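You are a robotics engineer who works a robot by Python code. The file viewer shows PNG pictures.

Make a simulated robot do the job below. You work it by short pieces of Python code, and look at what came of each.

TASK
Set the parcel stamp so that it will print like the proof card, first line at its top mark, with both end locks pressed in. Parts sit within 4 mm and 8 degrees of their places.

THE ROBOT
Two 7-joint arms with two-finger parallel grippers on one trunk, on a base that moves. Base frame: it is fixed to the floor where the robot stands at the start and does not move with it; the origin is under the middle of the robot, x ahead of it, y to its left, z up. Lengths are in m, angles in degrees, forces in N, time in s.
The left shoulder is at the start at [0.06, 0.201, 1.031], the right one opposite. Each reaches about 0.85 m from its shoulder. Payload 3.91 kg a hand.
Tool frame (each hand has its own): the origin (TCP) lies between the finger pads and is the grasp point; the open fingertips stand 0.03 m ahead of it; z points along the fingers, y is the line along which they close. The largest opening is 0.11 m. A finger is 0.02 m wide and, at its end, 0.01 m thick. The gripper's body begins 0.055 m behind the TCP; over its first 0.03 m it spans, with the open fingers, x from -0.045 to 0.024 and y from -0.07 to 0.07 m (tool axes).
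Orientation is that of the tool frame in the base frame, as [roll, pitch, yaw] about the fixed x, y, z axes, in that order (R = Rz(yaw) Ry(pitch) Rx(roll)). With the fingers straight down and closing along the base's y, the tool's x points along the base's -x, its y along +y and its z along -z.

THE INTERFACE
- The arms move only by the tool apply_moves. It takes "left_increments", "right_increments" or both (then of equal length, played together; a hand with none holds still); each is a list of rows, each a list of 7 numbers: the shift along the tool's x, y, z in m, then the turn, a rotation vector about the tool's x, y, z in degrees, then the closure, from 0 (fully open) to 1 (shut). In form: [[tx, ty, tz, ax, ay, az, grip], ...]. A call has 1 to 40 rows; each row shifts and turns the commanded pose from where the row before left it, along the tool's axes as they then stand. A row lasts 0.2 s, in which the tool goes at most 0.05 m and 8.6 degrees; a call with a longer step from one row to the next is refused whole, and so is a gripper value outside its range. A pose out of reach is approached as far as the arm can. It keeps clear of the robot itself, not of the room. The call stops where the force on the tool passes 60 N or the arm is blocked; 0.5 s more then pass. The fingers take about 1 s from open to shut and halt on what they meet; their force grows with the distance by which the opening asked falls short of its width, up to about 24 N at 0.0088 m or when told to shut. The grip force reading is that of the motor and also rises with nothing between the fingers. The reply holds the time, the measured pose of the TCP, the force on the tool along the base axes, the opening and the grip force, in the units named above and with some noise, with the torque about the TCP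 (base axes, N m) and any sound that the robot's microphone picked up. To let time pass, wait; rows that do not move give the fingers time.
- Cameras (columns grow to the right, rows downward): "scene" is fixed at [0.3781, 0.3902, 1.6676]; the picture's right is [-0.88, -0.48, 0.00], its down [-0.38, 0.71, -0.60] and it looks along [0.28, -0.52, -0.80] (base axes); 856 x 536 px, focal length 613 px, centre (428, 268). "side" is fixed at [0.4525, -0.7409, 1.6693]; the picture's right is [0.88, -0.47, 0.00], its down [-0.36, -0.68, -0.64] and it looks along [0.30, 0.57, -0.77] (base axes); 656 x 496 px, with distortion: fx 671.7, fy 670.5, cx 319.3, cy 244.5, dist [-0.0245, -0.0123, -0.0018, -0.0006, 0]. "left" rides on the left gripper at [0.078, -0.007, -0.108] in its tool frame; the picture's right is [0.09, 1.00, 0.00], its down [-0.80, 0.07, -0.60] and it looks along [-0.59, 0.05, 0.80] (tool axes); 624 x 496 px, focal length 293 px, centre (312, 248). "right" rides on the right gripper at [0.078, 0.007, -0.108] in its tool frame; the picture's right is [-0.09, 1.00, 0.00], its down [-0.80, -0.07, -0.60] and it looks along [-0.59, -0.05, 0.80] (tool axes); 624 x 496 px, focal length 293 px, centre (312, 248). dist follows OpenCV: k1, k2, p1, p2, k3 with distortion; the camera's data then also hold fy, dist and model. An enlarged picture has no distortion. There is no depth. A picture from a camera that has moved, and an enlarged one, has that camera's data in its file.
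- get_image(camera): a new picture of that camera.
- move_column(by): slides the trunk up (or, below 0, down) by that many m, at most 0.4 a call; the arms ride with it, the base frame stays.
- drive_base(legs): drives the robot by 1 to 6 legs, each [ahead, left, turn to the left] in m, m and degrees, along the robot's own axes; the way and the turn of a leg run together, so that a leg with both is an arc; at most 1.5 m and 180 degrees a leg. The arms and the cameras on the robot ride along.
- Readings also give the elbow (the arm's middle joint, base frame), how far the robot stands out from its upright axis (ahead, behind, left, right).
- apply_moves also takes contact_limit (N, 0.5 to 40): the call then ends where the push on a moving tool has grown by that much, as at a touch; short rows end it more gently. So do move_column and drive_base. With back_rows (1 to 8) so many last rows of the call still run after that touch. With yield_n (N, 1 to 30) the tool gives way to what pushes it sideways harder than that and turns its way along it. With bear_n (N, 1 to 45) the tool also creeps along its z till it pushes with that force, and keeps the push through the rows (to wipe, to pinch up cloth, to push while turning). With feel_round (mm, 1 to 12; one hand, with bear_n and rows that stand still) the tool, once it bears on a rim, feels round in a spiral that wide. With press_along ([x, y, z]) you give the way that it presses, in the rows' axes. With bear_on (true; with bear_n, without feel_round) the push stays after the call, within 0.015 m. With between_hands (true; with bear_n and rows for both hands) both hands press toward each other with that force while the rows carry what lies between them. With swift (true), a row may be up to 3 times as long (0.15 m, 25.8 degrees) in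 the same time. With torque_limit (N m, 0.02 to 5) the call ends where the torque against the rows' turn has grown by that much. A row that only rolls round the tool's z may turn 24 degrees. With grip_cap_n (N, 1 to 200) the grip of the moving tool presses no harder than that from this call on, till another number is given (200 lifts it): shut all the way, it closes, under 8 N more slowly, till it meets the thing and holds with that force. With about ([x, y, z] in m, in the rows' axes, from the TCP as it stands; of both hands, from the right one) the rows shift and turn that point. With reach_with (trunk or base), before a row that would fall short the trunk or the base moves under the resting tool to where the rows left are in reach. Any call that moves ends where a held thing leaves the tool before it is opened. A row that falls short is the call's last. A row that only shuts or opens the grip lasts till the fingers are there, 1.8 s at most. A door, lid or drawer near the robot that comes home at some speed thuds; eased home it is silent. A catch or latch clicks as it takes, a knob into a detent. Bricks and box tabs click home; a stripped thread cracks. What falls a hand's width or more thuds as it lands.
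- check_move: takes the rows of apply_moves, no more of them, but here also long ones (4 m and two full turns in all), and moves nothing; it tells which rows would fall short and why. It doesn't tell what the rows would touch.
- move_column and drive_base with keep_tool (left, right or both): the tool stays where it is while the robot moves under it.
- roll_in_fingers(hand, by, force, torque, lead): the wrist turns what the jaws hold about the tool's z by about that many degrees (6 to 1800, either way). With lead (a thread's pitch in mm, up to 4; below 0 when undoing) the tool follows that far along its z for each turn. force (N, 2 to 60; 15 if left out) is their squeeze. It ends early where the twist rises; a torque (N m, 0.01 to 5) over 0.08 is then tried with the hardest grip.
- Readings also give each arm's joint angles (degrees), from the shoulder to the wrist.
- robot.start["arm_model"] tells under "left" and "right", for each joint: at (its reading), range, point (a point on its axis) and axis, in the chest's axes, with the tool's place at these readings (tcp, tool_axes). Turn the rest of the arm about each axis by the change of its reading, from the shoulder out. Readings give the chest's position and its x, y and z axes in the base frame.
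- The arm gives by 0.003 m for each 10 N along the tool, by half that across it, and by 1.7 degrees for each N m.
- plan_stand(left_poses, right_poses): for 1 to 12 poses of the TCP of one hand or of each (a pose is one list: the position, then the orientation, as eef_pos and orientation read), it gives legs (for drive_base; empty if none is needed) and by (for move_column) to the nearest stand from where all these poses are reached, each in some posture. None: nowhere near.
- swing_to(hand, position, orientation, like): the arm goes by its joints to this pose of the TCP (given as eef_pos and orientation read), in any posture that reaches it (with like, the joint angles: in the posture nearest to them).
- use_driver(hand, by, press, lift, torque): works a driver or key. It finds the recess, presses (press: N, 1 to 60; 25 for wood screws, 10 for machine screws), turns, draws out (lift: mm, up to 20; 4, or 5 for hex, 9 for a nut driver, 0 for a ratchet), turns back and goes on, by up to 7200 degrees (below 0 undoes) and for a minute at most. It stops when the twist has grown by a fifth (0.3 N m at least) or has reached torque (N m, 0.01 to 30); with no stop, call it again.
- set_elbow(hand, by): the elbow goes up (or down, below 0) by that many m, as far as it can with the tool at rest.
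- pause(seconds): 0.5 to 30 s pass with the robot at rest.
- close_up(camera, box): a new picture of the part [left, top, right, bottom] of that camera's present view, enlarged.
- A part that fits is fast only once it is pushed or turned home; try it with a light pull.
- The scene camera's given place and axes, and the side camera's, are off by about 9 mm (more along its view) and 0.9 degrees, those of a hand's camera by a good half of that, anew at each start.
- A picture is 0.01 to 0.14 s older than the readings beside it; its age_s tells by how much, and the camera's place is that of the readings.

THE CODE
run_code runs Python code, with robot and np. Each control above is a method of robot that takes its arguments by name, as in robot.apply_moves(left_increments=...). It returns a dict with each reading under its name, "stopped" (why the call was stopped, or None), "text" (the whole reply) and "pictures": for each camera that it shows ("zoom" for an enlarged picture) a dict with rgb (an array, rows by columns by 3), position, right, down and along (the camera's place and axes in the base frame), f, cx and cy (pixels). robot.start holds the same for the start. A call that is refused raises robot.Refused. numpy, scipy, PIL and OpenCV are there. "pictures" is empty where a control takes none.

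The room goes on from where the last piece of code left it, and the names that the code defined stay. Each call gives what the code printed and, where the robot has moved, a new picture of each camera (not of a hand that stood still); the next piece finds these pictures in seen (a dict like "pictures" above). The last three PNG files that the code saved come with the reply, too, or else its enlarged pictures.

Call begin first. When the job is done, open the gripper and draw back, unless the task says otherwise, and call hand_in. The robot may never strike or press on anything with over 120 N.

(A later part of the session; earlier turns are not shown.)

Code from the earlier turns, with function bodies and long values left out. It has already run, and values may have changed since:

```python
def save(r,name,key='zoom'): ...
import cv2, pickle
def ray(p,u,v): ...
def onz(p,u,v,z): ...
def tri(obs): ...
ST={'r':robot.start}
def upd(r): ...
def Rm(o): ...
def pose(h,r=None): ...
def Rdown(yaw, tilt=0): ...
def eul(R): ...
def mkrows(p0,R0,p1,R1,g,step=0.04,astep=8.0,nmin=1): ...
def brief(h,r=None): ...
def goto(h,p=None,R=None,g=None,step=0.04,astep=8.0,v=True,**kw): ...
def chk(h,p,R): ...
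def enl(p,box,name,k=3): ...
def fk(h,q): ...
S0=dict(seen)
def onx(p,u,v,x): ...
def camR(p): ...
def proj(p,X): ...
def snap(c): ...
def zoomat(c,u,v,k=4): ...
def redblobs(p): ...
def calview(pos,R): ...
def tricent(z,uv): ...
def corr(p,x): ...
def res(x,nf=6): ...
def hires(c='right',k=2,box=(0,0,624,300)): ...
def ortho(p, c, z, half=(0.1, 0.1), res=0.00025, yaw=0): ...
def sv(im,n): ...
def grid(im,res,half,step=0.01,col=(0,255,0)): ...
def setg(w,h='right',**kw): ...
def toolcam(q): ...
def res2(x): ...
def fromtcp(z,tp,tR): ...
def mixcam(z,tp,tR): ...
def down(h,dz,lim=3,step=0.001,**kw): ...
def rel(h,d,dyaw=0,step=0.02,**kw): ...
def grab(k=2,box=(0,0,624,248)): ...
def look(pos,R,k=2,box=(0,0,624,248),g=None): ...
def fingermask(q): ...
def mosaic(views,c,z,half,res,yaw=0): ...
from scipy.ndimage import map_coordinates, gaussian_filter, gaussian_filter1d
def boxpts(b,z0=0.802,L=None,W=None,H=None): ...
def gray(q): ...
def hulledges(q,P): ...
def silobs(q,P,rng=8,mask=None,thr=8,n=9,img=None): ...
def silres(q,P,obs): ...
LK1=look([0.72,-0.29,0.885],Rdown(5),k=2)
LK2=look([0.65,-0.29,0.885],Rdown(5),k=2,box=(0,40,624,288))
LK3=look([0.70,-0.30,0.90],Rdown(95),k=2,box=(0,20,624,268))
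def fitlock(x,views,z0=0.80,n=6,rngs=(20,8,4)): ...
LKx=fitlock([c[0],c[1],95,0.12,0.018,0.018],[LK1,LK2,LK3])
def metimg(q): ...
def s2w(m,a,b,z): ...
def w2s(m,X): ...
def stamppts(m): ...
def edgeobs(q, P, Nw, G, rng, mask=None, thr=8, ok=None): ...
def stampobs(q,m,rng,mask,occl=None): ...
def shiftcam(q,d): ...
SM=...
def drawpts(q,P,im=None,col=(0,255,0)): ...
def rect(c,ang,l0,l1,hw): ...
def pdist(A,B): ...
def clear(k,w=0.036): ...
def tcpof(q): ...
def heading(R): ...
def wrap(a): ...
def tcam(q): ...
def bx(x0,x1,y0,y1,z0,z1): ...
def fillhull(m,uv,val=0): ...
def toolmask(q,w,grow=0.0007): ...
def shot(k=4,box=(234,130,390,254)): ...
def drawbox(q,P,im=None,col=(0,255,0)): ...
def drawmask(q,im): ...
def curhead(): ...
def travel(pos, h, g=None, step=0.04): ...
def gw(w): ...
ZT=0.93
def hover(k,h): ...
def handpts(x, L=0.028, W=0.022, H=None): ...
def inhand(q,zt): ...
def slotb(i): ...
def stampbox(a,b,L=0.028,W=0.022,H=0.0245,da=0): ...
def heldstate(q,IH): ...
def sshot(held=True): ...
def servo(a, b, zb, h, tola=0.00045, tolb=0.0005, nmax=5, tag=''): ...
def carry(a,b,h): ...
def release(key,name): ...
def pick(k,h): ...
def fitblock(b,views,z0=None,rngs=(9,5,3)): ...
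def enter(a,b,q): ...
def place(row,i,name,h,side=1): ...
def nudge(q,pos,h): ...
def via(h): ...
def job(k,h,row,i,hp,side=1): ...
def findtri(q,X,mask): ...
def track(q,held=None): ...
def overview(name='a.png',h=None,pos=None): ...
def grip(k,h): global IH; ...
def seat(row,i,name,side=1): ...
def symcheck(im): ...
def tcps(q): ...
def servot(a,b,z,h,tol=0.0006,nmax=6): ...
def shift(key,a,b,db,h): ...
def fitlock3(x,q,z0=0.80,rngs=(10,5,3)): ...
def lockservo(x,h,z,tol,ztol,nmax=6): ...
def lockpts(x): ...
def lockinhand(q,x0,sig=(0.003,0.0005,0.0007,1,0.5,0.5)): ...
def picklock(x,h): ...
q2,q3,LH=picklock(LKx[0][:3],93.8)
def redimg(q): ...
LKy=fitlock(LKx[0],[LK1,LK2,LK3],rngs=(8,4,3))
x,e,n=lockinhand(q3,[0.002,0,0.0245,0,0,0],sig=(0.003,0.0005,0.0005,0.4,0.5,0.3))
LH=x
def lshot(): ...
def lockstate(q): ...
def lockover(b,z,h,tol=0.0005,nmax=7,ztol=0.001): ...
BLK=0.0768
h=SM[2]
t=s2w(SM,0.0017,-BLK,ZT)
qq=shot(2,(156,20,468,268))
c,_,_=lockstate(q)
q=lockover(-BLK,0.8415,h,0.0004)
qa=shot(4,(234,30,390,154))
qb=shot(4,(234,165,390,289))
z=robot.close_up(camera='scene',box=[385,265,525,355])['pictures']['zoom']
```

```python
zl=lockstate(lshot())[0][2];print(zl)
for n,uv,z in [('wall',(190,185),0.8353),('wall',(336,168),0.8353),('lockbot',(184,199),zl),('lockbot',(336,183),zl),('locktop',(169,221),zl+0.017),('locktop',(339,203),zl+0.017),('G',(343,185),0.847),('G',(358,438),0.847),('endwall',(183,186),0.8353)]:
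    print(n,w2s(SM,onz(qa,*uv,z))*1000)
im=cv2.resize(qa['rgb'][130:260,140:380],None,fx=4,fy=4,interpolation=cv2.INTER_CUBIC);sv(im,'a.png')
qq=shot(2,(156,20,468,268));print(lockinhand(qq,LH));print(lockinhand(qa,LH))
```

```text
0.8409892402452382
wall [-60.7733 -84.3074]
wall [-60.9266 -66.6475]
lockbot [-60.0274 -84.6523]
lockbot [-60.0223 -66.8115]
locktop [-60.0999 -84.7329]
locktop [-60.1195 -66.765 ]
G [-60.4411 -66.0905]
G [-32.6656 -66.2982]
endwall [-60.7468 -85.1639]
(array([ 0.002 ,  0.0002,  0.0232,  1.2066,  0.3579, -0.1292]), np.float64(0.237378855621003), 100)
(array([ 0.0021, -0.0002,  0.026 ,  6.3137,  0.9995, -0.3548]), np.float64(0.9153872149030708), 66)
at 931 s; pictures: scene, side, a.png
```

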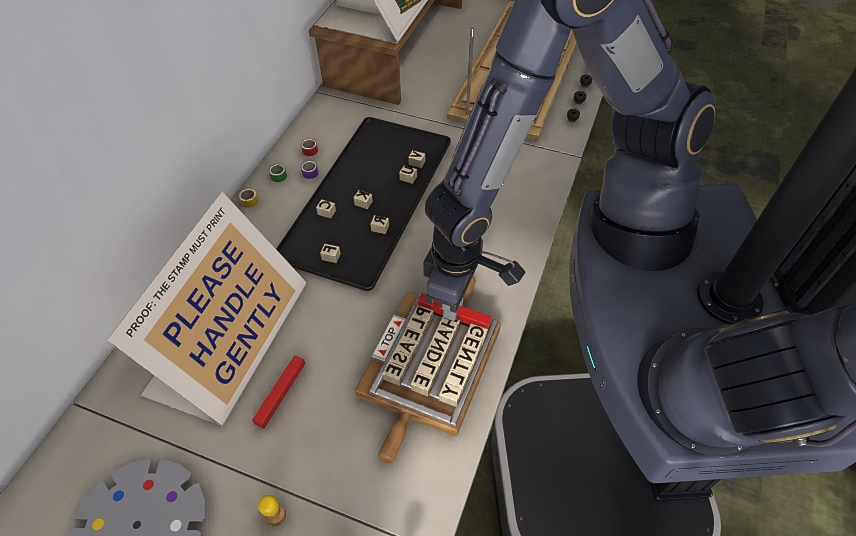

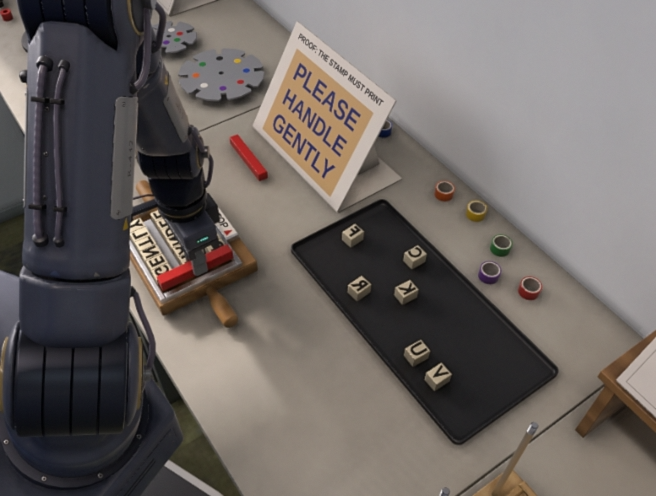

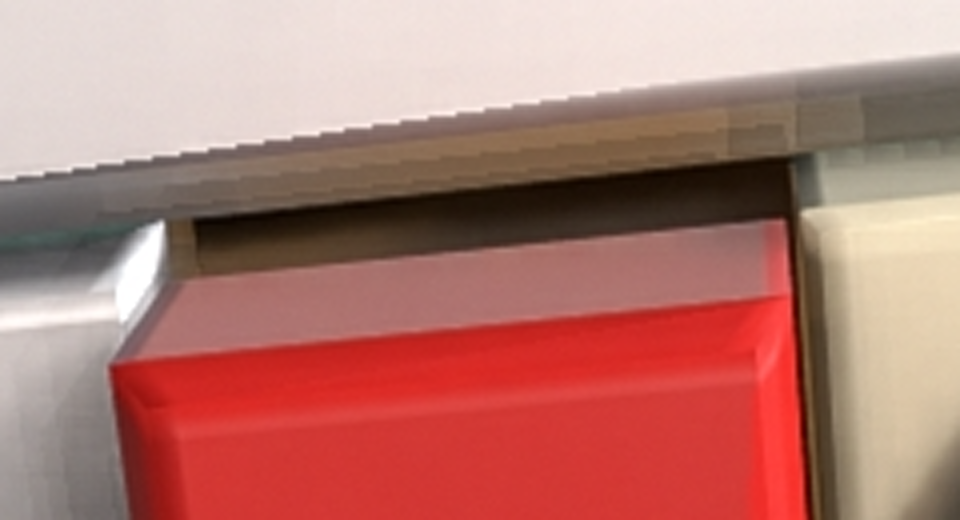

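```python
r=down('right',0.008,lim=2.5,step=0.0006);brief('right')
q=lshot();print(lockstate(q),tcps(q)[0],ST['r']['right_force'],ST['r']['right_torque'])
qa=shot(4,(234,30,390,154));qb=shot(4,(234,165,390,289))
sv(np.hstack([qa['rgb'],qb['rgb']]),'a.png')
z=robot.close_up(camera='side',box=[140,225,260,315])['pictures']['zoom'];sv(z['rgb'],'b.png')
z=robot.close_up(camera='scene',box=[385,265,525,355])['pictures']['zoom'];sv(z['rgb'],'c.png')
```

```text
right t 932.2 pos [0.5846, -0.0864, 0.8821] ori [179.9, 0.2, -175.7] F [0.3, 0.2, 0.4] w 0.017 gf 23.8 q [-39.7, 48.9, -21.3, 118.5, -6.2, 22.9, 56.5] STOP:stopped in row 4 (right hand): the force on the tool changed by as much as was asked; the commanded pose now lies on the row's line, as far along as the tool got
(array([ 0.0011, -0.0762,  0.8399]), np.float64(-0.19918567857968128), np.float64(-0.04402471365253262)) [ 0.0027 -0.0762  0.8816] [-0.1, 0.3, -1.1] [-0.03, 0.0, -0.01]
at 934 s; pictures: scene, side, a.png, b.png, c.png
```

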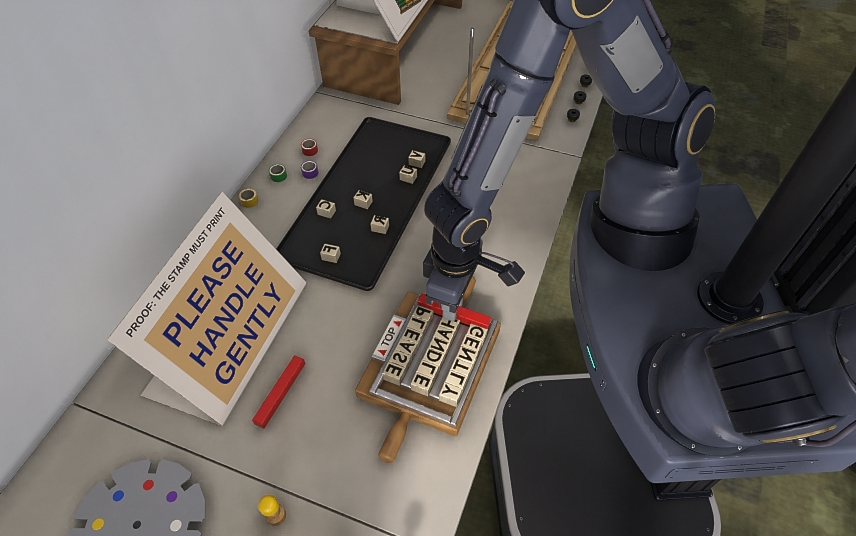

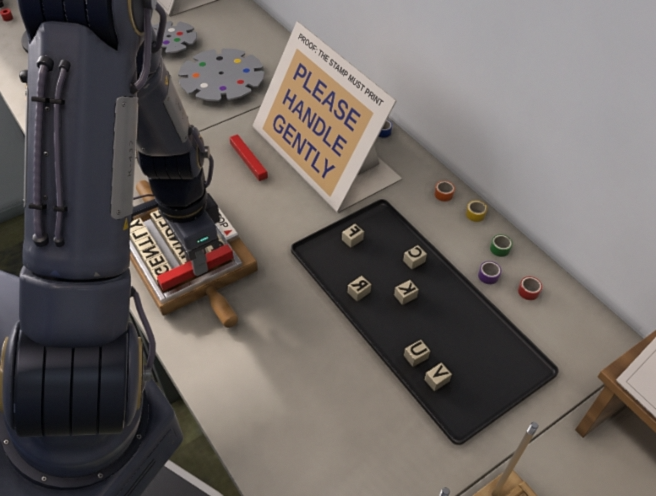

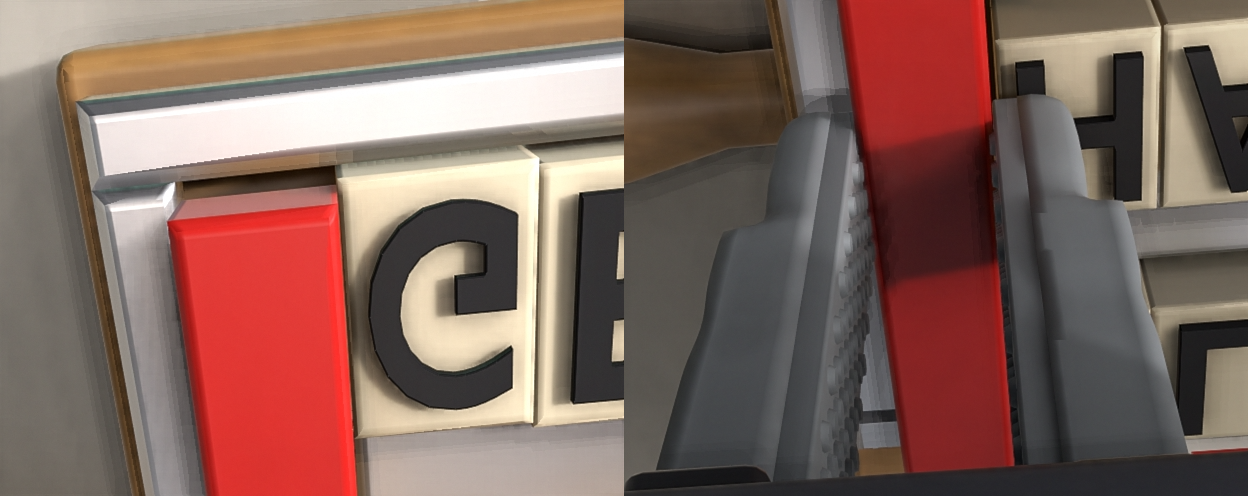

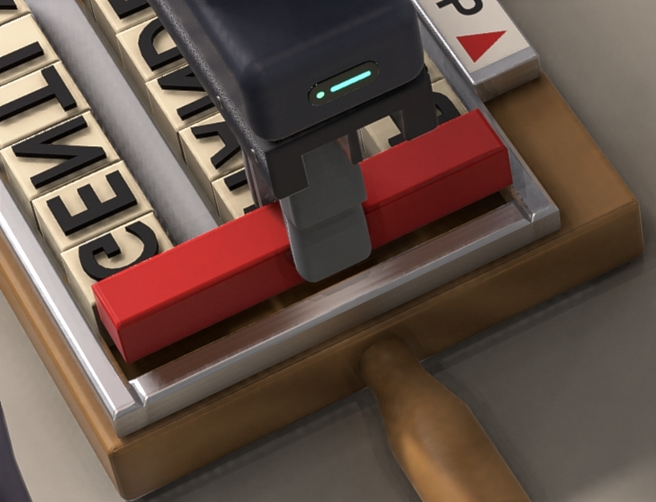

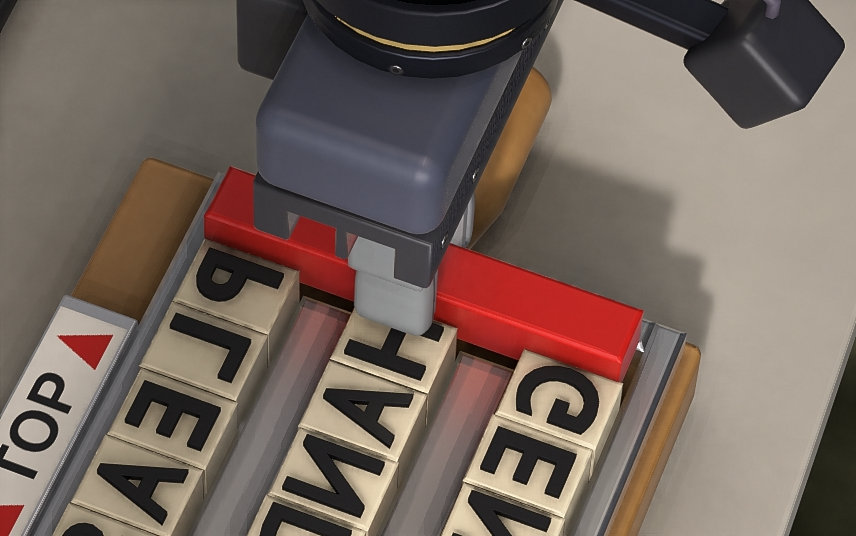

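```python
q=lockover(-BLK,0.8408,h,0.00045,nmax=8,ztol=0.0009)
c,dy,pt=lockstate(q)
if abs(c[0])<0.0007 and abs(c[1]+BLK)<0.0006:
    r=setg(0.0235);print([l for l in r['text'].split('\n') if 'sound' in l or 'heard' in l or 'click' in l],r['stopped'],list(r.keys()))
    r=upd(robot.pause(seconds=0.8));brief('right')
    r=rel('right',[0,0,0.012],step=0.004)
qa=shot(2,(156,10,468,258));sv(qa['rgb'],'a.png')
z=robot.close_up(camera='side',box=[140,225,260,315])['pictures']['zoom'];sv(z['rgb'],'b.png')
z=robot.close_up(camera='scene',box=[385,265,525,355])['pictures']['zoom'];sv(z['rgb'],'c.png')
```

```text
lock err [ 1.08  0.76 -1.24] yaw -0.20 pitch -0.11 [0.5, 1.4, 0.7] n 27 nb 24 tri 0 res 0.03 d [-0.1 -0.1 -0.1]
  lock err [ 0.58 -0.5   0.18] yaw -0.23 pitch -0.06 [0.4, 0.6, -0.3] n 24 nb 24 tri 0 res 0.05 d [ 0.  -0.4 -0.2]
  lock err [ 1.    0.09 -0.12] yaw 0.08 pitch 0.39 [0.0, -0.9, -1.0] n 25 nb 24 tri 0 res 0.02 d [0.2 0.1 0. ]
  lock err [-0.98 -0.78  0.74] yaw 0.06 pitch 0.35 [0.5, -0.6, -1.2] n 25 nb 25 tri 0 res 0.04 d [ 0.  -0.5 -0.2]
  lock err [-0.24 -0.09 -0.01] yaw 0.09 pitch -0.12 [-0.4, -0.1, 0.1] n 24 nb 24 tri 0 res 0.23 d [ 0.  -0.6 -0.3]
[] None ['stopped', 'text', 'time_s', 'left_eef_pos', 'left_orientation', 'left_force', 'left_mean force', 'left_torque', 'left_gripper_width', 'left_grip_force', 'left_joint angles', 'left_elbow', 'right_eef_pos', 'right_orientation', 'right_force', 'right_mean force', 'right_torque', 'right_gripper_width', 'right_grip_force', 'right_joint angles', 'right_elbow', "right joints allow a turn about the tool's z of", 'trunk travel left (down, up)', 'robot x, y, heading', 'stands out', 'chest position', 'chest axes', 'pictures']
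right t 940.0 pos [0.5841, -0.0872, 0.8827] ori [-180.0, 0.1, -175.2] F [0.6, -0.1, -0.2] w 0.024 gf 0.1 q [-39.7, 48.7, -21.3, 118.6, -6.3, 23.1, 56.2]
at 942 s; pictures: scene, right, side, a.png, b.png, c.png
```

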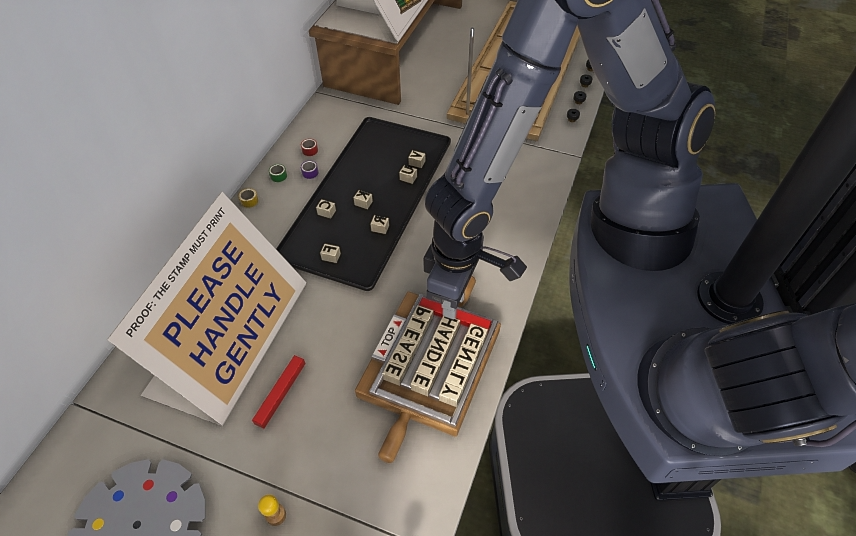

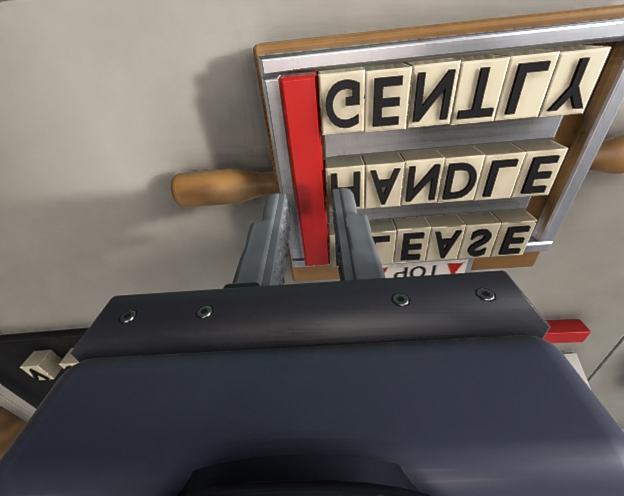

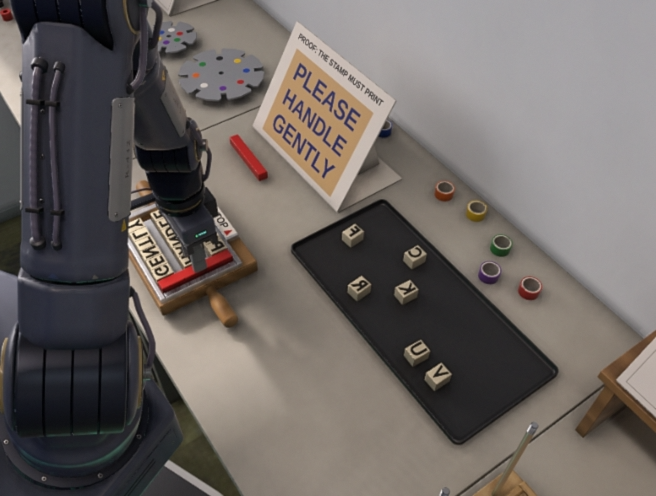

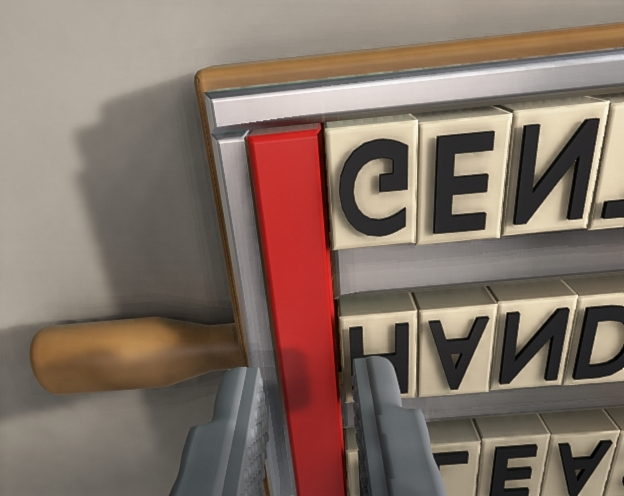

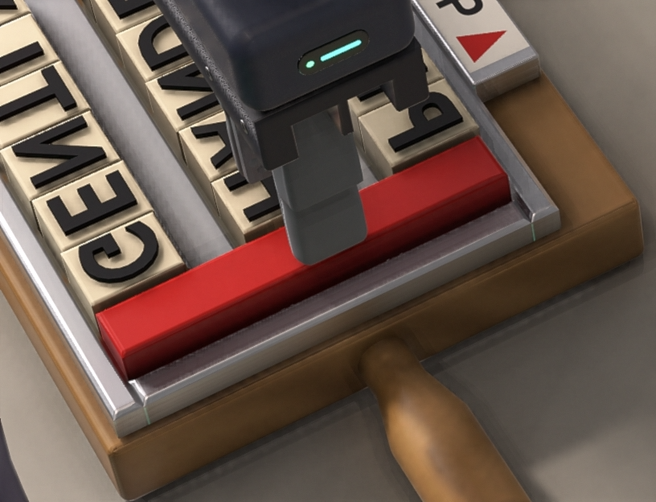

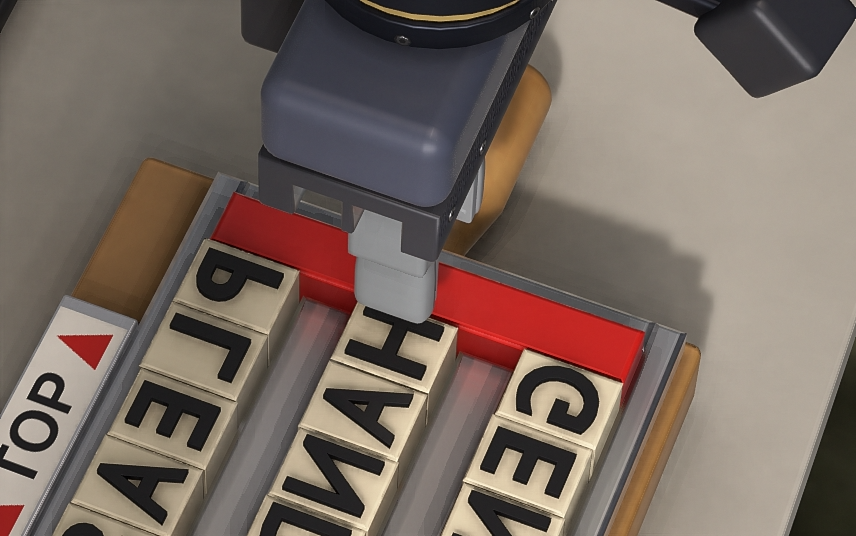

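```python
KNOWN=('time_s','left_','right_','right joints','left joints','trunk travel','robot x','stands out','chest')
def upd(r):
    ST['r']=r
    ex=[l for l in r['text'].split('\n') if l.strip() and not l.startswith(KNOWN) and not l.startswith('stopped in row')]
    if ex: print('   >>',ex)
    return r
EXTRA=[stampbox(0,-BLK,0.122,0.019,0.024)]
setg(0.0)
q=servot(0,-0.0805,0.888,h,0.0008)
r=down('right',0.018,lim=2.5,step=0.001);brief('right')
q=sshot(False);t,_=tcps(q);print('touch tip z',t[2]-0.03,t,ST['r']['right_force'])
for i in range(8):
    r=rel('right',[0,0,-0.0015]);r=upd(robot.pause(seconds=0.5));print(i,r['right_eef_pos'],r['right_mean force'] if 'right_mean force' in r else r['right_force'])
    if r['right_force'][2]>22: break
q=sshot(False);t,_=tcps(q);print('pressed tip z',t[2]-0.03,t,ST['r']['right_force'])
z=robot.close_up(camera='side',box=[140,225,260,315])['pictures']['zoom'];sv(z['rgb'],'b.png')
z=robot.close_up(camera='scene',box=[385,265,525,355])['pictures']['zoom'];sv(z['rgb'],'c.png')
```

```text
tcp err [2.9  4.65 6.46] dh -0.15 n 29 nb 29 tri 0 res 0.02 d [ 0.  -0.1 -0. ]
   tcp err [-1.01  1.37  0.07] dh -0.27 n 26 nb 26 tri 0 res 0.02 d [ 0.  -0.3 -0.1]
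   tcp err [-0.82 -0.84  0.85] dh -0.27 n 25 nb 25 tri 0 res 0.01 d [ 0.1 -0.9 -0.4]
   tcp err [ 0.94  0.07 -0.29] dh 0.35 n 25 nb 25 tri 0 res 0.02 d [ 0.  -0.1 -0.1]
   tcp err [-0.32 -1.02  0.59] dh 0.34 n 25 nb 25 tri 0 res 0.02 d [ 0.  -0.4 -0.2]
   tcp err [-1.3  -0.36 -0.02] dh -0.17 n 25 nb 25 tri 0 res 0.01 d [ 0.1 -0.7 -0.3]
   >> ['heard: snap']
right t 951.4 pos [0.5834, -0.0914, 0.8771] ori [-179.8, 0.1, -175.4] F [1.3, 0.2, 1.4] w 0.0 gf 18.7 q [-39.5, 49.3, -21.4, 119.2, -6.2, 22.0, 56.1] STOP:stopped in row 12 (right hand): the force on the tool changed by as much as was asked; the commanded pose now lies on the row's line, as far along as the tool got
touch tip z 0.8476806716174844 [ 0.0006 -0.0805  0.8777] [1.2, 0.1, 1.0]
0 [0.5833, -0.0913, 0.8771] [2.06, -1.59, 4.7]
1 [0.5833, -0.0913, 0.8771] [2.56, -1.81, 7.9]
2 [0.5833, -0.0913, 0.8771] [2.64, -2.65, 13.65]
3 [0.5832, -0.0912, 0.877] [2.42, -3.42, 19.37]
4 [0.5832, -0.0912, 0.877] [2.81, -3.73, 21.9]
pressed tip z 0.847614234124865 [ 0.0004 -0.0804  0.8776] [3.1, -4.7, 20.8]
at 957 s; pictures: scene, right, side, b.png, c.png
```

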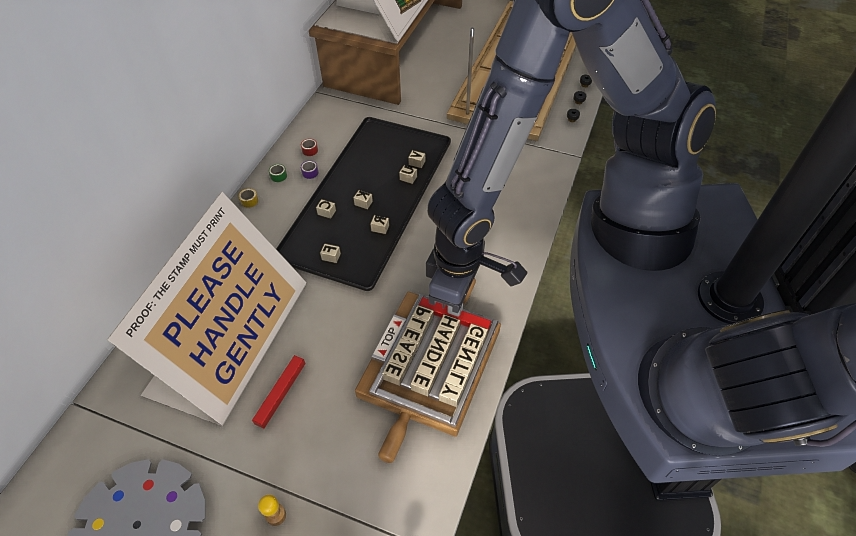

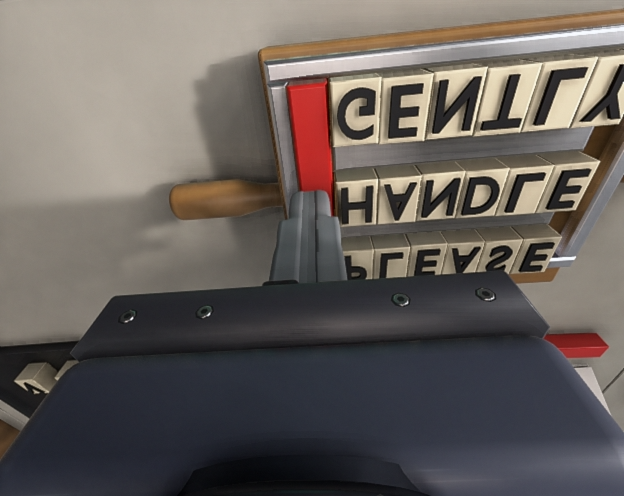

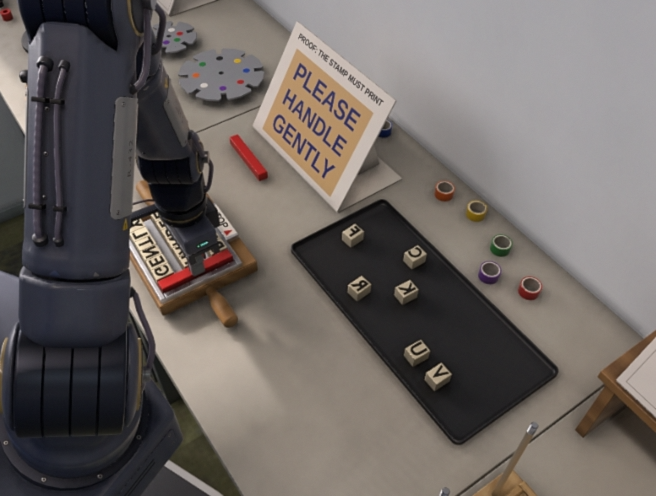

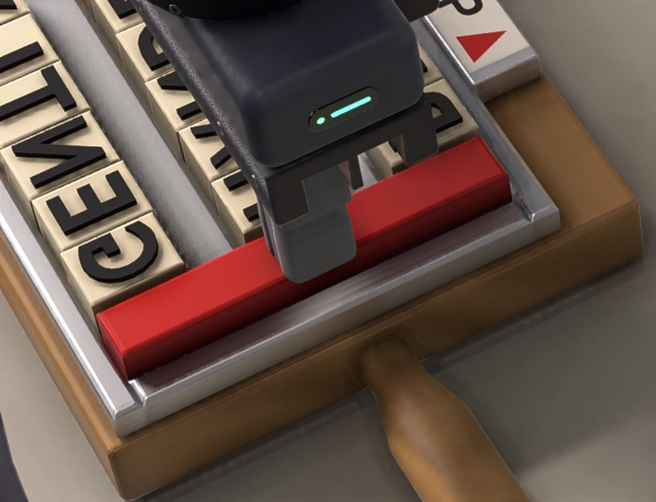

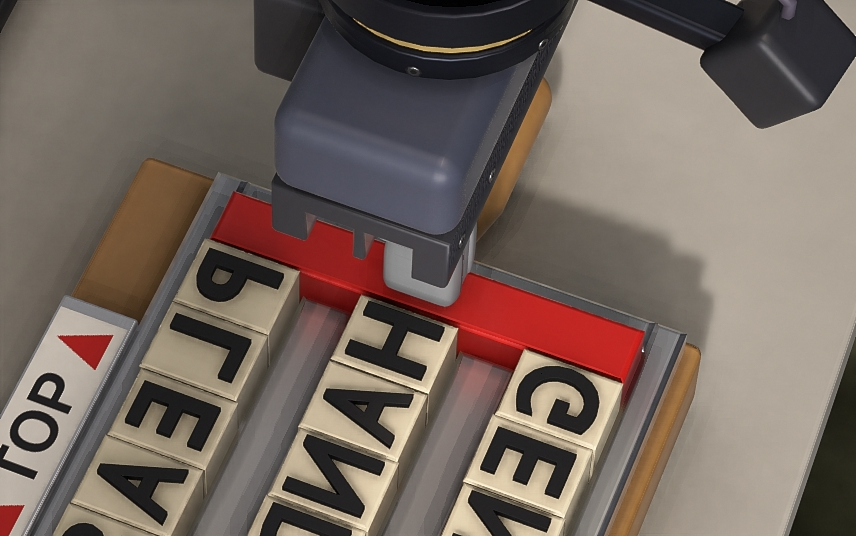

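```python
def presslock(a,b,h,F=15):
    travel(s2w(SM,a,b,0.889),h)
    q=servot(a,b,0.887,h,0.0012,4)
    r=down('right',0.016,lim=2.5,step=0.001)
    q=sshot(False);t0,_=tcps(q);z0=ST['r']['right_eef_pos'][2]
    for i in range(8):
        r=rel('right',[0,0,-0.0015]);r=upd(robot.pause(seconds=0.5))
        if r['right_force'][2]>F: break
    q=sshot(False);t,_=tcps(q);print('a,b',t[:2],'touch tip %.4f (%.4f) pressed %.4f (%.4f)'%(t0[2]-0.03,z0-0.03,t[2]-0.03,ST['r']['right_eef_pos'][2]-0.03),ST['r']['right_force'])
    rel('right',[0,0,0.0015*(i+1)],step=0.002);rel('right',[0,0,0.012],step=0.004)
rel('right',[0,0,0.0075],step=0.002);rel('right',[0,0,0.012],step=0.004);brief('right')
presslock(0.042,-0.081,h)
presslock(-0.042,-0.081,h)
q=overview(pos=[0.595,-0.009,0.96]);brief('right')
print(onz(S0['scene'],259,420,0.818),onz(S0['scene'],299,358,0.818),onz(S0['side'],234,138,0.818),onz(S0['side'],263,173,0.818))
print(chk('right',[0.77,0.14,0.843],Rdown(97)),chk('right',[0.77,0.14,0.93],Rdown(97)),chk('right',[0.77,0.14,0.843],Rdown(-83)))
```

```text
right t 959.1 pos [0.5825, -0.0908, 0.8913] ori [-179.8, 0.1, -175.3] F [0.1, 0.5, 0.2] w 0.0 gf 19.2 q [-40.4, 47.2, -21.8, 119.3, -6.3, 24.2, 56.1] 
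   tcp err [ 0.34 -0.63  0.99] dh 0.38 n 18 nb 18 tri 2 res 0.25 d [-0.4 -1.1 -0. ]
a,b [ 0.0423 -0.081 ] touch tip 0.8483 (0.8487) pressed 0.8483 (0.8486) [0.4, -1.4, 15.6]
   tcp err [-0.77  0.77 -0.32] dh -0.24 n 22 nb 20 tri 0 res 0.02 d [-0.1 -0.5 -0.2]
   >> ['heard: pop']
a,b [-0.0431 -0.0801] touch tip 0.8477 (0.8476) pressed 0.8473 (0.8474) [0.8, -0.6, 16.8]
n 35 nb 33 tri 2 res 0.23 d [-0.1 -0.7 -0.2]
right t 984.0 pos [0.5944, -0.0085, 0.9619] ori [179.9, 0.1, -176.0] F [-0.1, 0.7, 0.5] w 0.11 gf 0.0 q [-46.3, 45.8, -21.7, 102.6, -2.8, 43.7, 58.3] 
[0.763  0.1964 0.818 ] [0.7711 0.0855 0.818 ] [0.7719 0.2    0.818 ] [0.78   0.0868 0.818 ]
every row is in reach every row is in reach every row is in reach
at 984 s; pictures: scene, right, side, a.png
```

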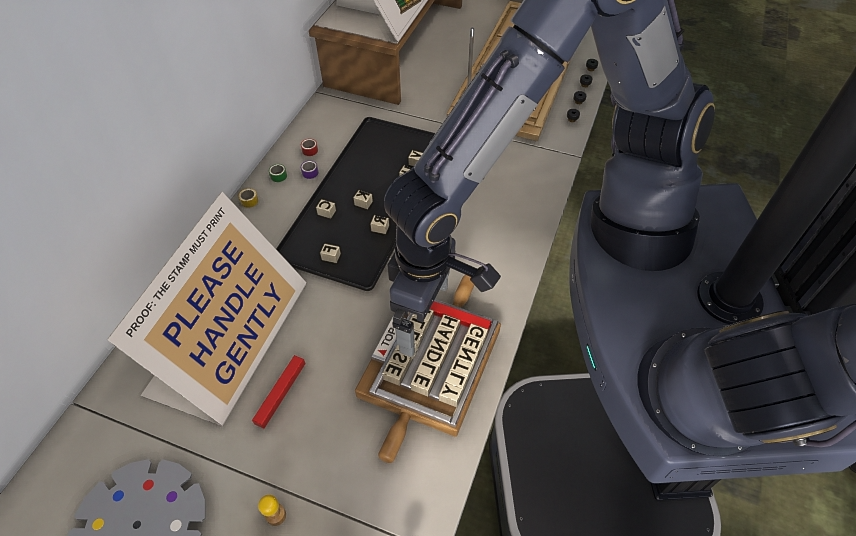

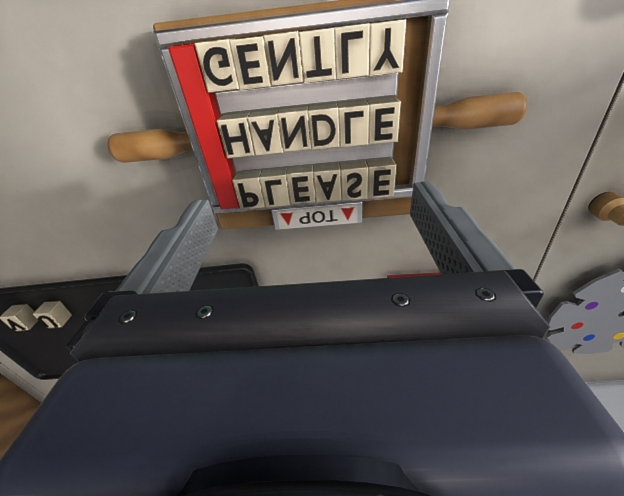

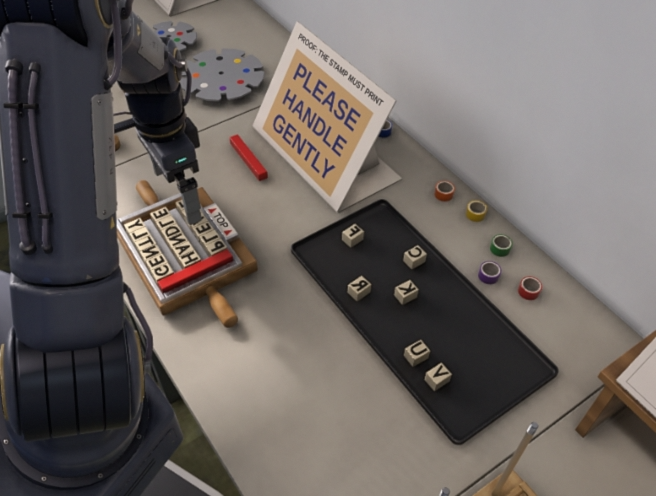

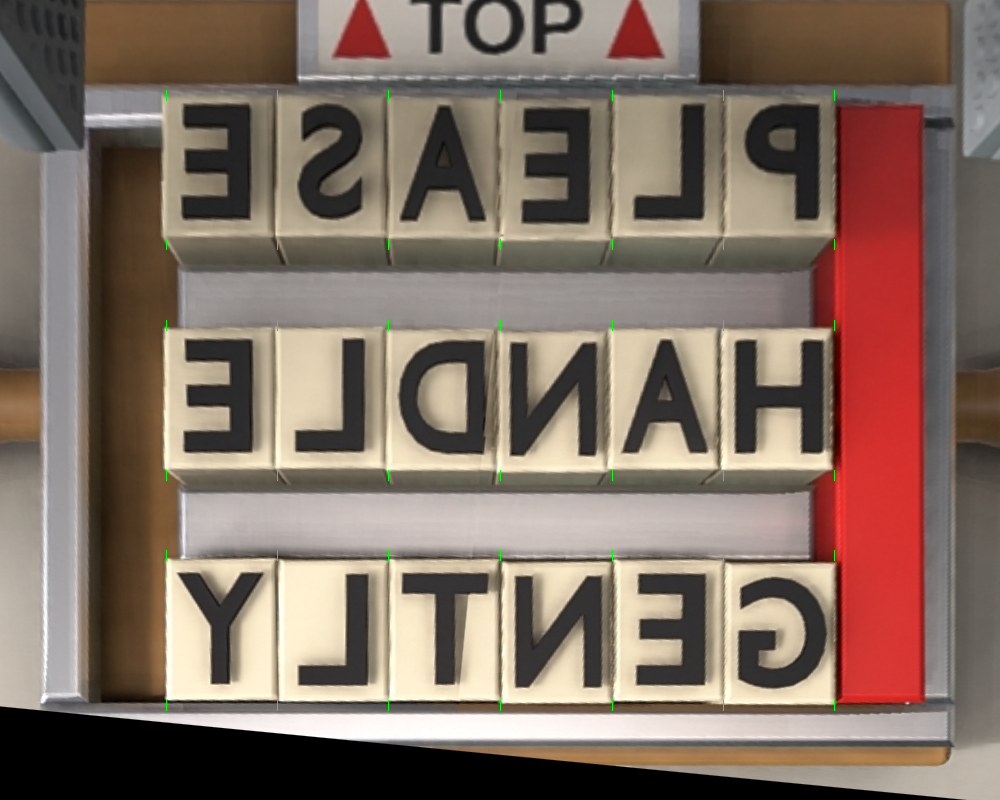

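```python
travel(s2w(SM,0,-0.0805,0.93),h,g=1.0);travel(s2w(SM,0,-0.0805,0.889),h)
q=servot(0,-0.080,0.887,h,0.001,5)
r=down('right',0.016,lim=2.5,step=0.001);brief('right')
q=sshot(False);t,_=tcps(q);print('touch tip z',t[2]-0.03,t,ST['r']['right_force'])
```

```text
tcp err [ 0.13 -2.28  2.34] dh -0.21 n 25 nb 25 tri 0 res 0.00 d [ 0.1 -0.7 -0.3]
   tcp err [-0.79  0.66 -0.82] dh 0.12 n 25 nb 25 tri 0 res 0.02 d [ 0.  -0.4 -0.2]
   >> ['heard: snap']
right t 990.3 pos [0.5836, -0.0893, 0.8789] ori [179.8, 0.2, -175.7] F [1.3, 0.3, 1.6] w 0.0 gf 16.7 q [-40.1, 49.6, -22.2, 119.1, -4.2, 21.8, 54.5] STOP:stopped in row 10 (right hand): the force on the tool changed by as much as was asked; the commanded pose now lies on the row's line, as far along as the tool got
touch tip z 0.8481524172785905 [ 0.0006 -0.0796  0.8782] [1.0, 1.2, 1.9]
at 991 s; pictures: scene, right, side, 1911_zoom.png, 1914_zoom.png, 1915_zoom.png
```

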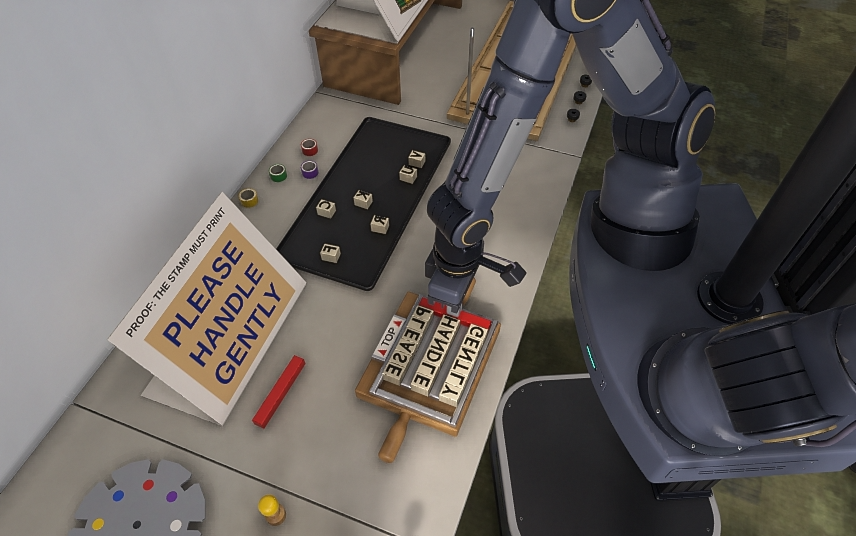

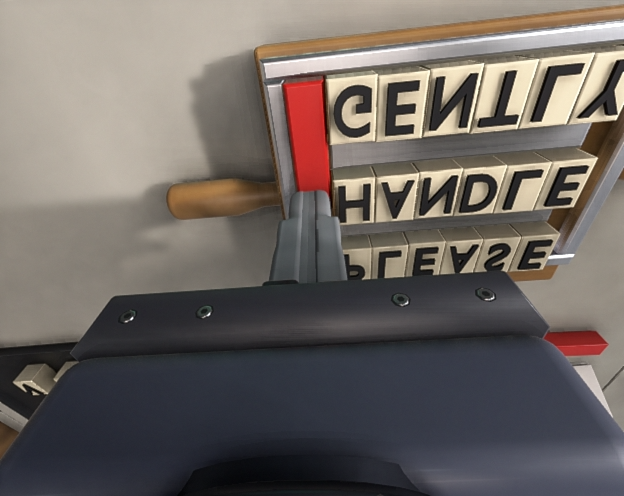

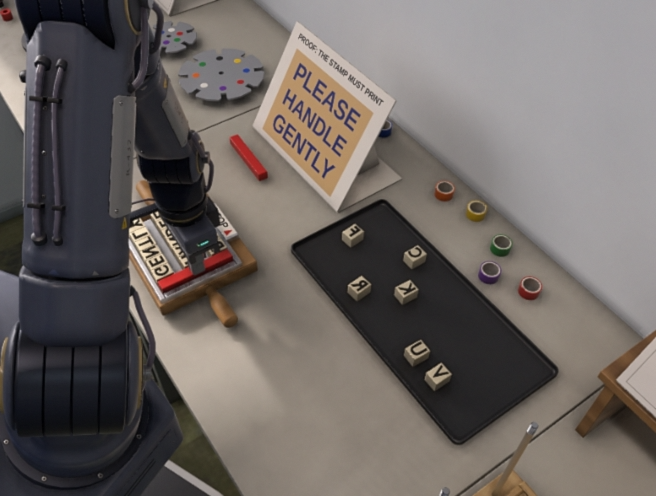

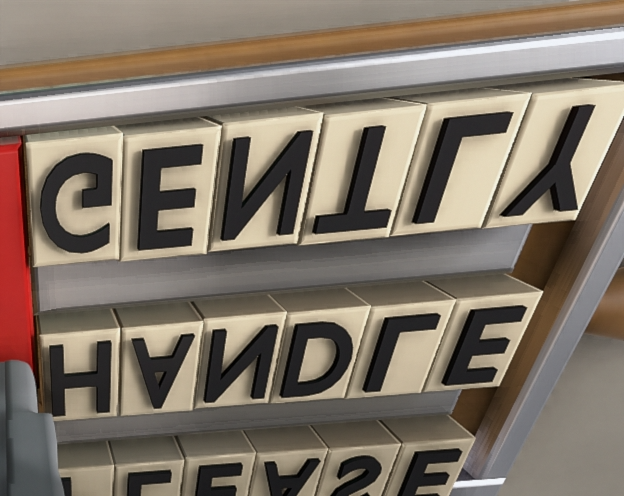

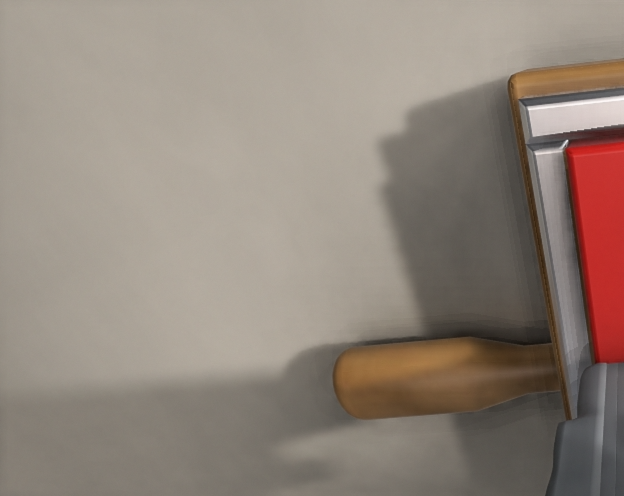

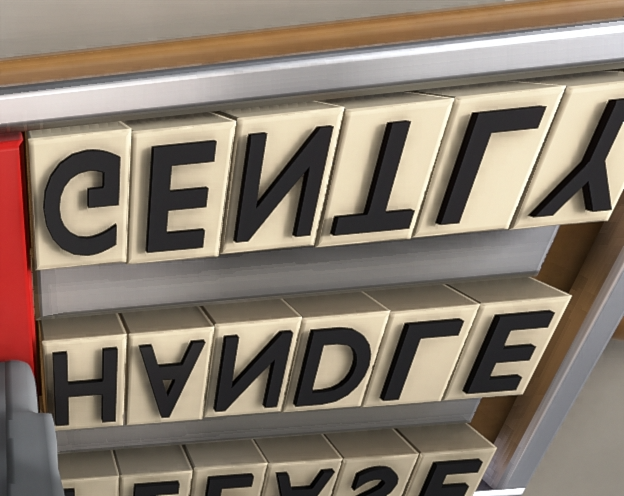

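```python
rel('right',[0,0,-0.002],step=0.001);r=upd(robot.pause(seconds=0.5));brief('right')
rel('right',[0,0,0.004],step=0.001);rel('right',[0,0,0.012],step=0.004);brief('right')
p=pose('right')[0];travel([p[0],p[1],ZT],h)
travel([0.70,0.05,ZT],70,g=gw(0.04));travel([0.765,0.135,0.90],95);brief('right')
q=shot(2,(156,20,468,268));QL=q;sv(q['rgb'],'a.png');print(ST['r']['chest position'])
```

```text
right t 991.9 pos [0.5835, -0.0893, 0.8789] ori [179.9, 0.2, -175.7] F [0.7, -0.3, 6.9] w 0.0 gf 16.3 q [-40.0, 49.6, -22.2, 119.0, -4.2, 21.8, 54.5] 
right t 994.2 pos [0.5832, -0.0888, 0.8931] ori [180.0, 0.2, -175.7] F [0.7, 0.0, 0.8] w 0.0 gf 16.6 q [-41.3, 47.2, -22.8, 119.3, -4.3, 24.1, 54.7] 
right t 998.7 pos [0.7626, 0.1343, 0.8999] ori [179.9, 0.2, -85.0] F [0.2, -0.5, 0.0] w 0.0399 gf 0.0 q [-20.1, 79.9, 3.2, 37.6, -22.9, 71.4, -34.2] 
[0.2403, -0.2172, 1.1089]
at 999 s; pictures: scene, right, side, a.png
```

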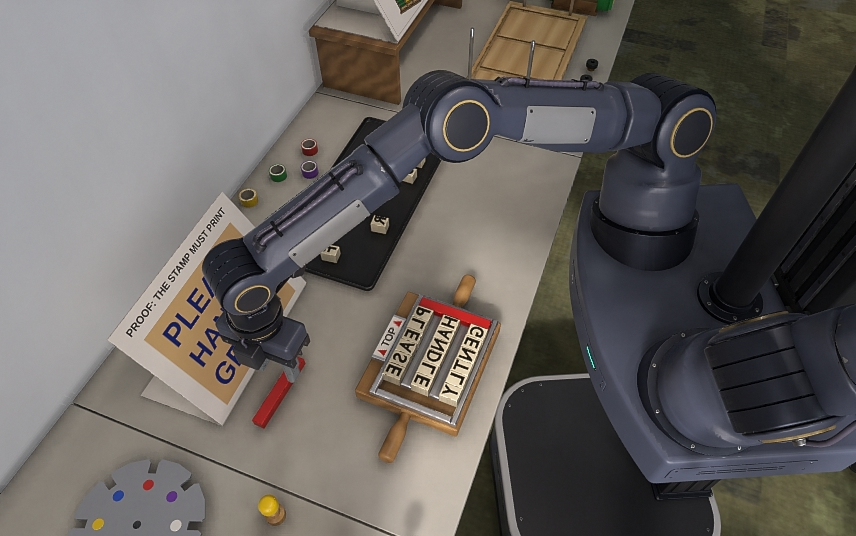

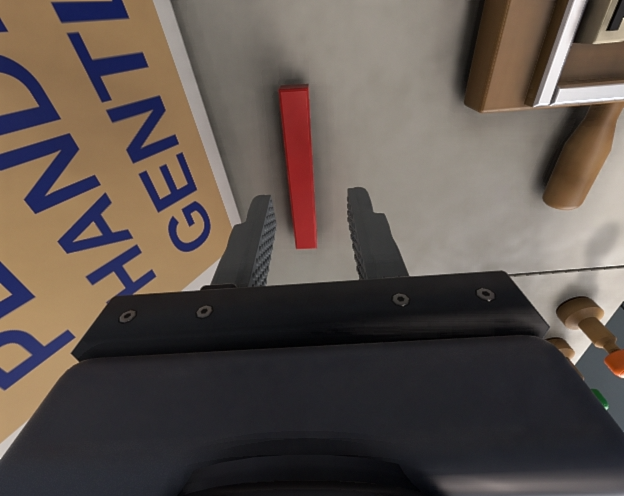

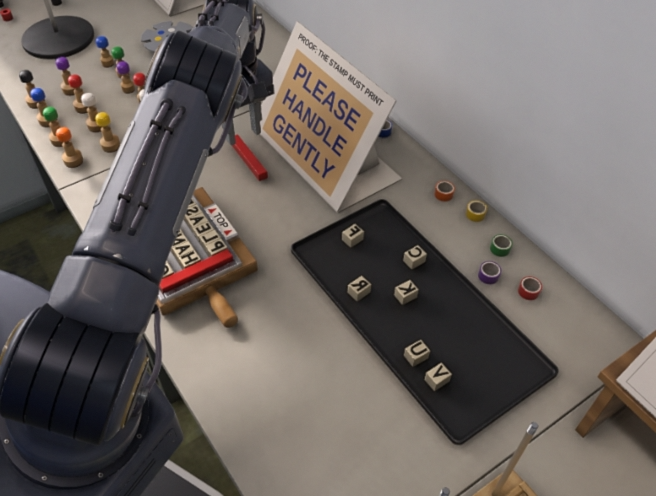

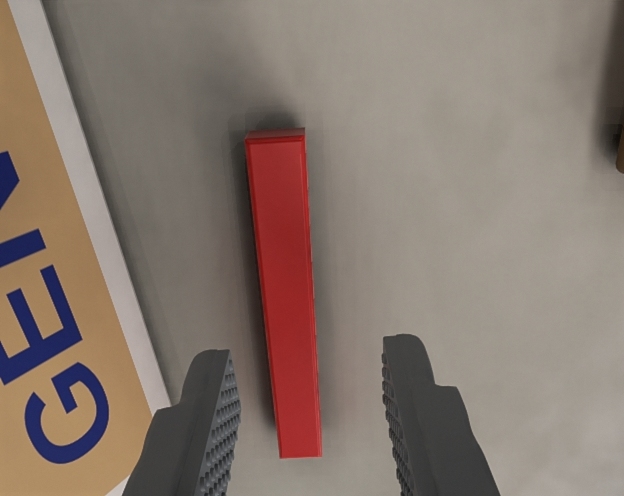

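```python
e1=onz(QL,275,135,0.8185);e2=onz(QL,300,457,0.8185);print(e1,e2,np.linalg.norm(e1-e2))
x=np.r_[(e1+e2)[:2]/2,np.degrees(np.arctan2(*(e2-e1)[1::-1]))];x,e,n=fitlock3(x,QL);print(x,e,n)
travel([x[0],x[1],0.875],x[2],g=1.0);travel([x[0],x[1],0.86],x[2])
r=down('right',0.02,lim=2.5);brief('right');q=shot(2,(156,20,468,268));print('lock top on table',tcpof(q)[0][2]-0.03,ST['r']['right_eef_pos'][2]-0.03)
rel('right',[0,0,0.02],step=0.005)
def picklock(x,h,zp=0.8436):
    travel([x[0],x[1],0.866],h,g=gw(0.027));setg(0.027)
    q,x=lockservo(x,h,0.862,1.2,0.002)
    r=down('right',tcpof(q)[0][2]-zp,lim=4,step=0.003)
    if r['stopped']: brief('right');raise RuntimeError('touch')
    q,x=lockservo(x,h,zp,0.8,0.0006)
    setg(0.0);q2=shot(2,(156,20,468,268));zt=tcpof(q2)[0][2]-0.8183;print('w',q2['w'],'zt',zt)
    sg=(0.003,0.0005,0.0005,0.4,0.5,0.3)
    a=lockinhand(q2,[0,0,zt,0,0,0],sg);print(a)
    rel('right',[0,0,0.012],step=0.003);q3=shot(2,(156,20,468,268));b=lockinhand(q3,a[0],sg);print(b)
    return q2,q3,b[0]
q2,q3,LH=picklock(x,x[2])
qa=shot(4,(234,40,390,164));qb=shot(4,(234,165,390,289))
sv(np.hstack([drawbox(tcam(qa),lockpts(LH)),drawbox(tcam(qb),lockpts(LH))]),'a.png');brief('right')
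```

```text
[0.7736 0.0834 0.8185] [0.7678 0.2033 0.8185] 0.12003839385613717
[ 0.7708  0.1443 93.2104] 0.24263352100664282 126
right t 1004.3 pos [0.7719, 0.1444, 0.849] ori [179.7, 0.2, -86.8] F [-0.4, 0.1, 0.2] w 0.0 gf 19.0 q [-18.8, 89.0, 2.9, 27.4, -22.5, 71.8, -34.7] STOP:stopped in row 13 (right hand): the force on the tool changed by as much as was asked; the commanded pose now lies on the row's line, as far along as the tool got
lock top on table 0.8196828022488961 0.819
 lock [ 0.7701  0.1446 93.0379] res 1.10 n 100 off x 0.85 y 0.90 dh -0.23 z 0.8678
 lock [ 0.7703  0.1438 93.018 ] res 0.51 n 84 off x 0.53 y 0.59 dh -0.18 z 0.8621
 lock [ 0.7697  0.1432 93.0676] res 0.25 n 105 off x 0.30 y 0.15 dh -0.18 z 0.8434
w 0.0168 zt 0.025211076041198877
(array([ 0.0002, -0.0002,  0.0237,  0.122 ,  0.1651,  0.1043]), np.float64(0.1864695734547769), 102)
(array([ 0.0002,  0.0001,  0.0236,  0.1377, -0.0882,  0.1654]), np.float64(0.038409210391634335), 103)
right t 1015.2 pos [0.7695, 0.1456, 0.8551] ori [-179.8, -0.2, -86.8] F [-0.3, -0.6, 0.0] w 0.0168 gf 23.9 q [-19.4, 87.9, 2.3, 28.9, -22.7, 71.6, -34.0]
at 1015 s; pictures: scene, right, side, a.png
```

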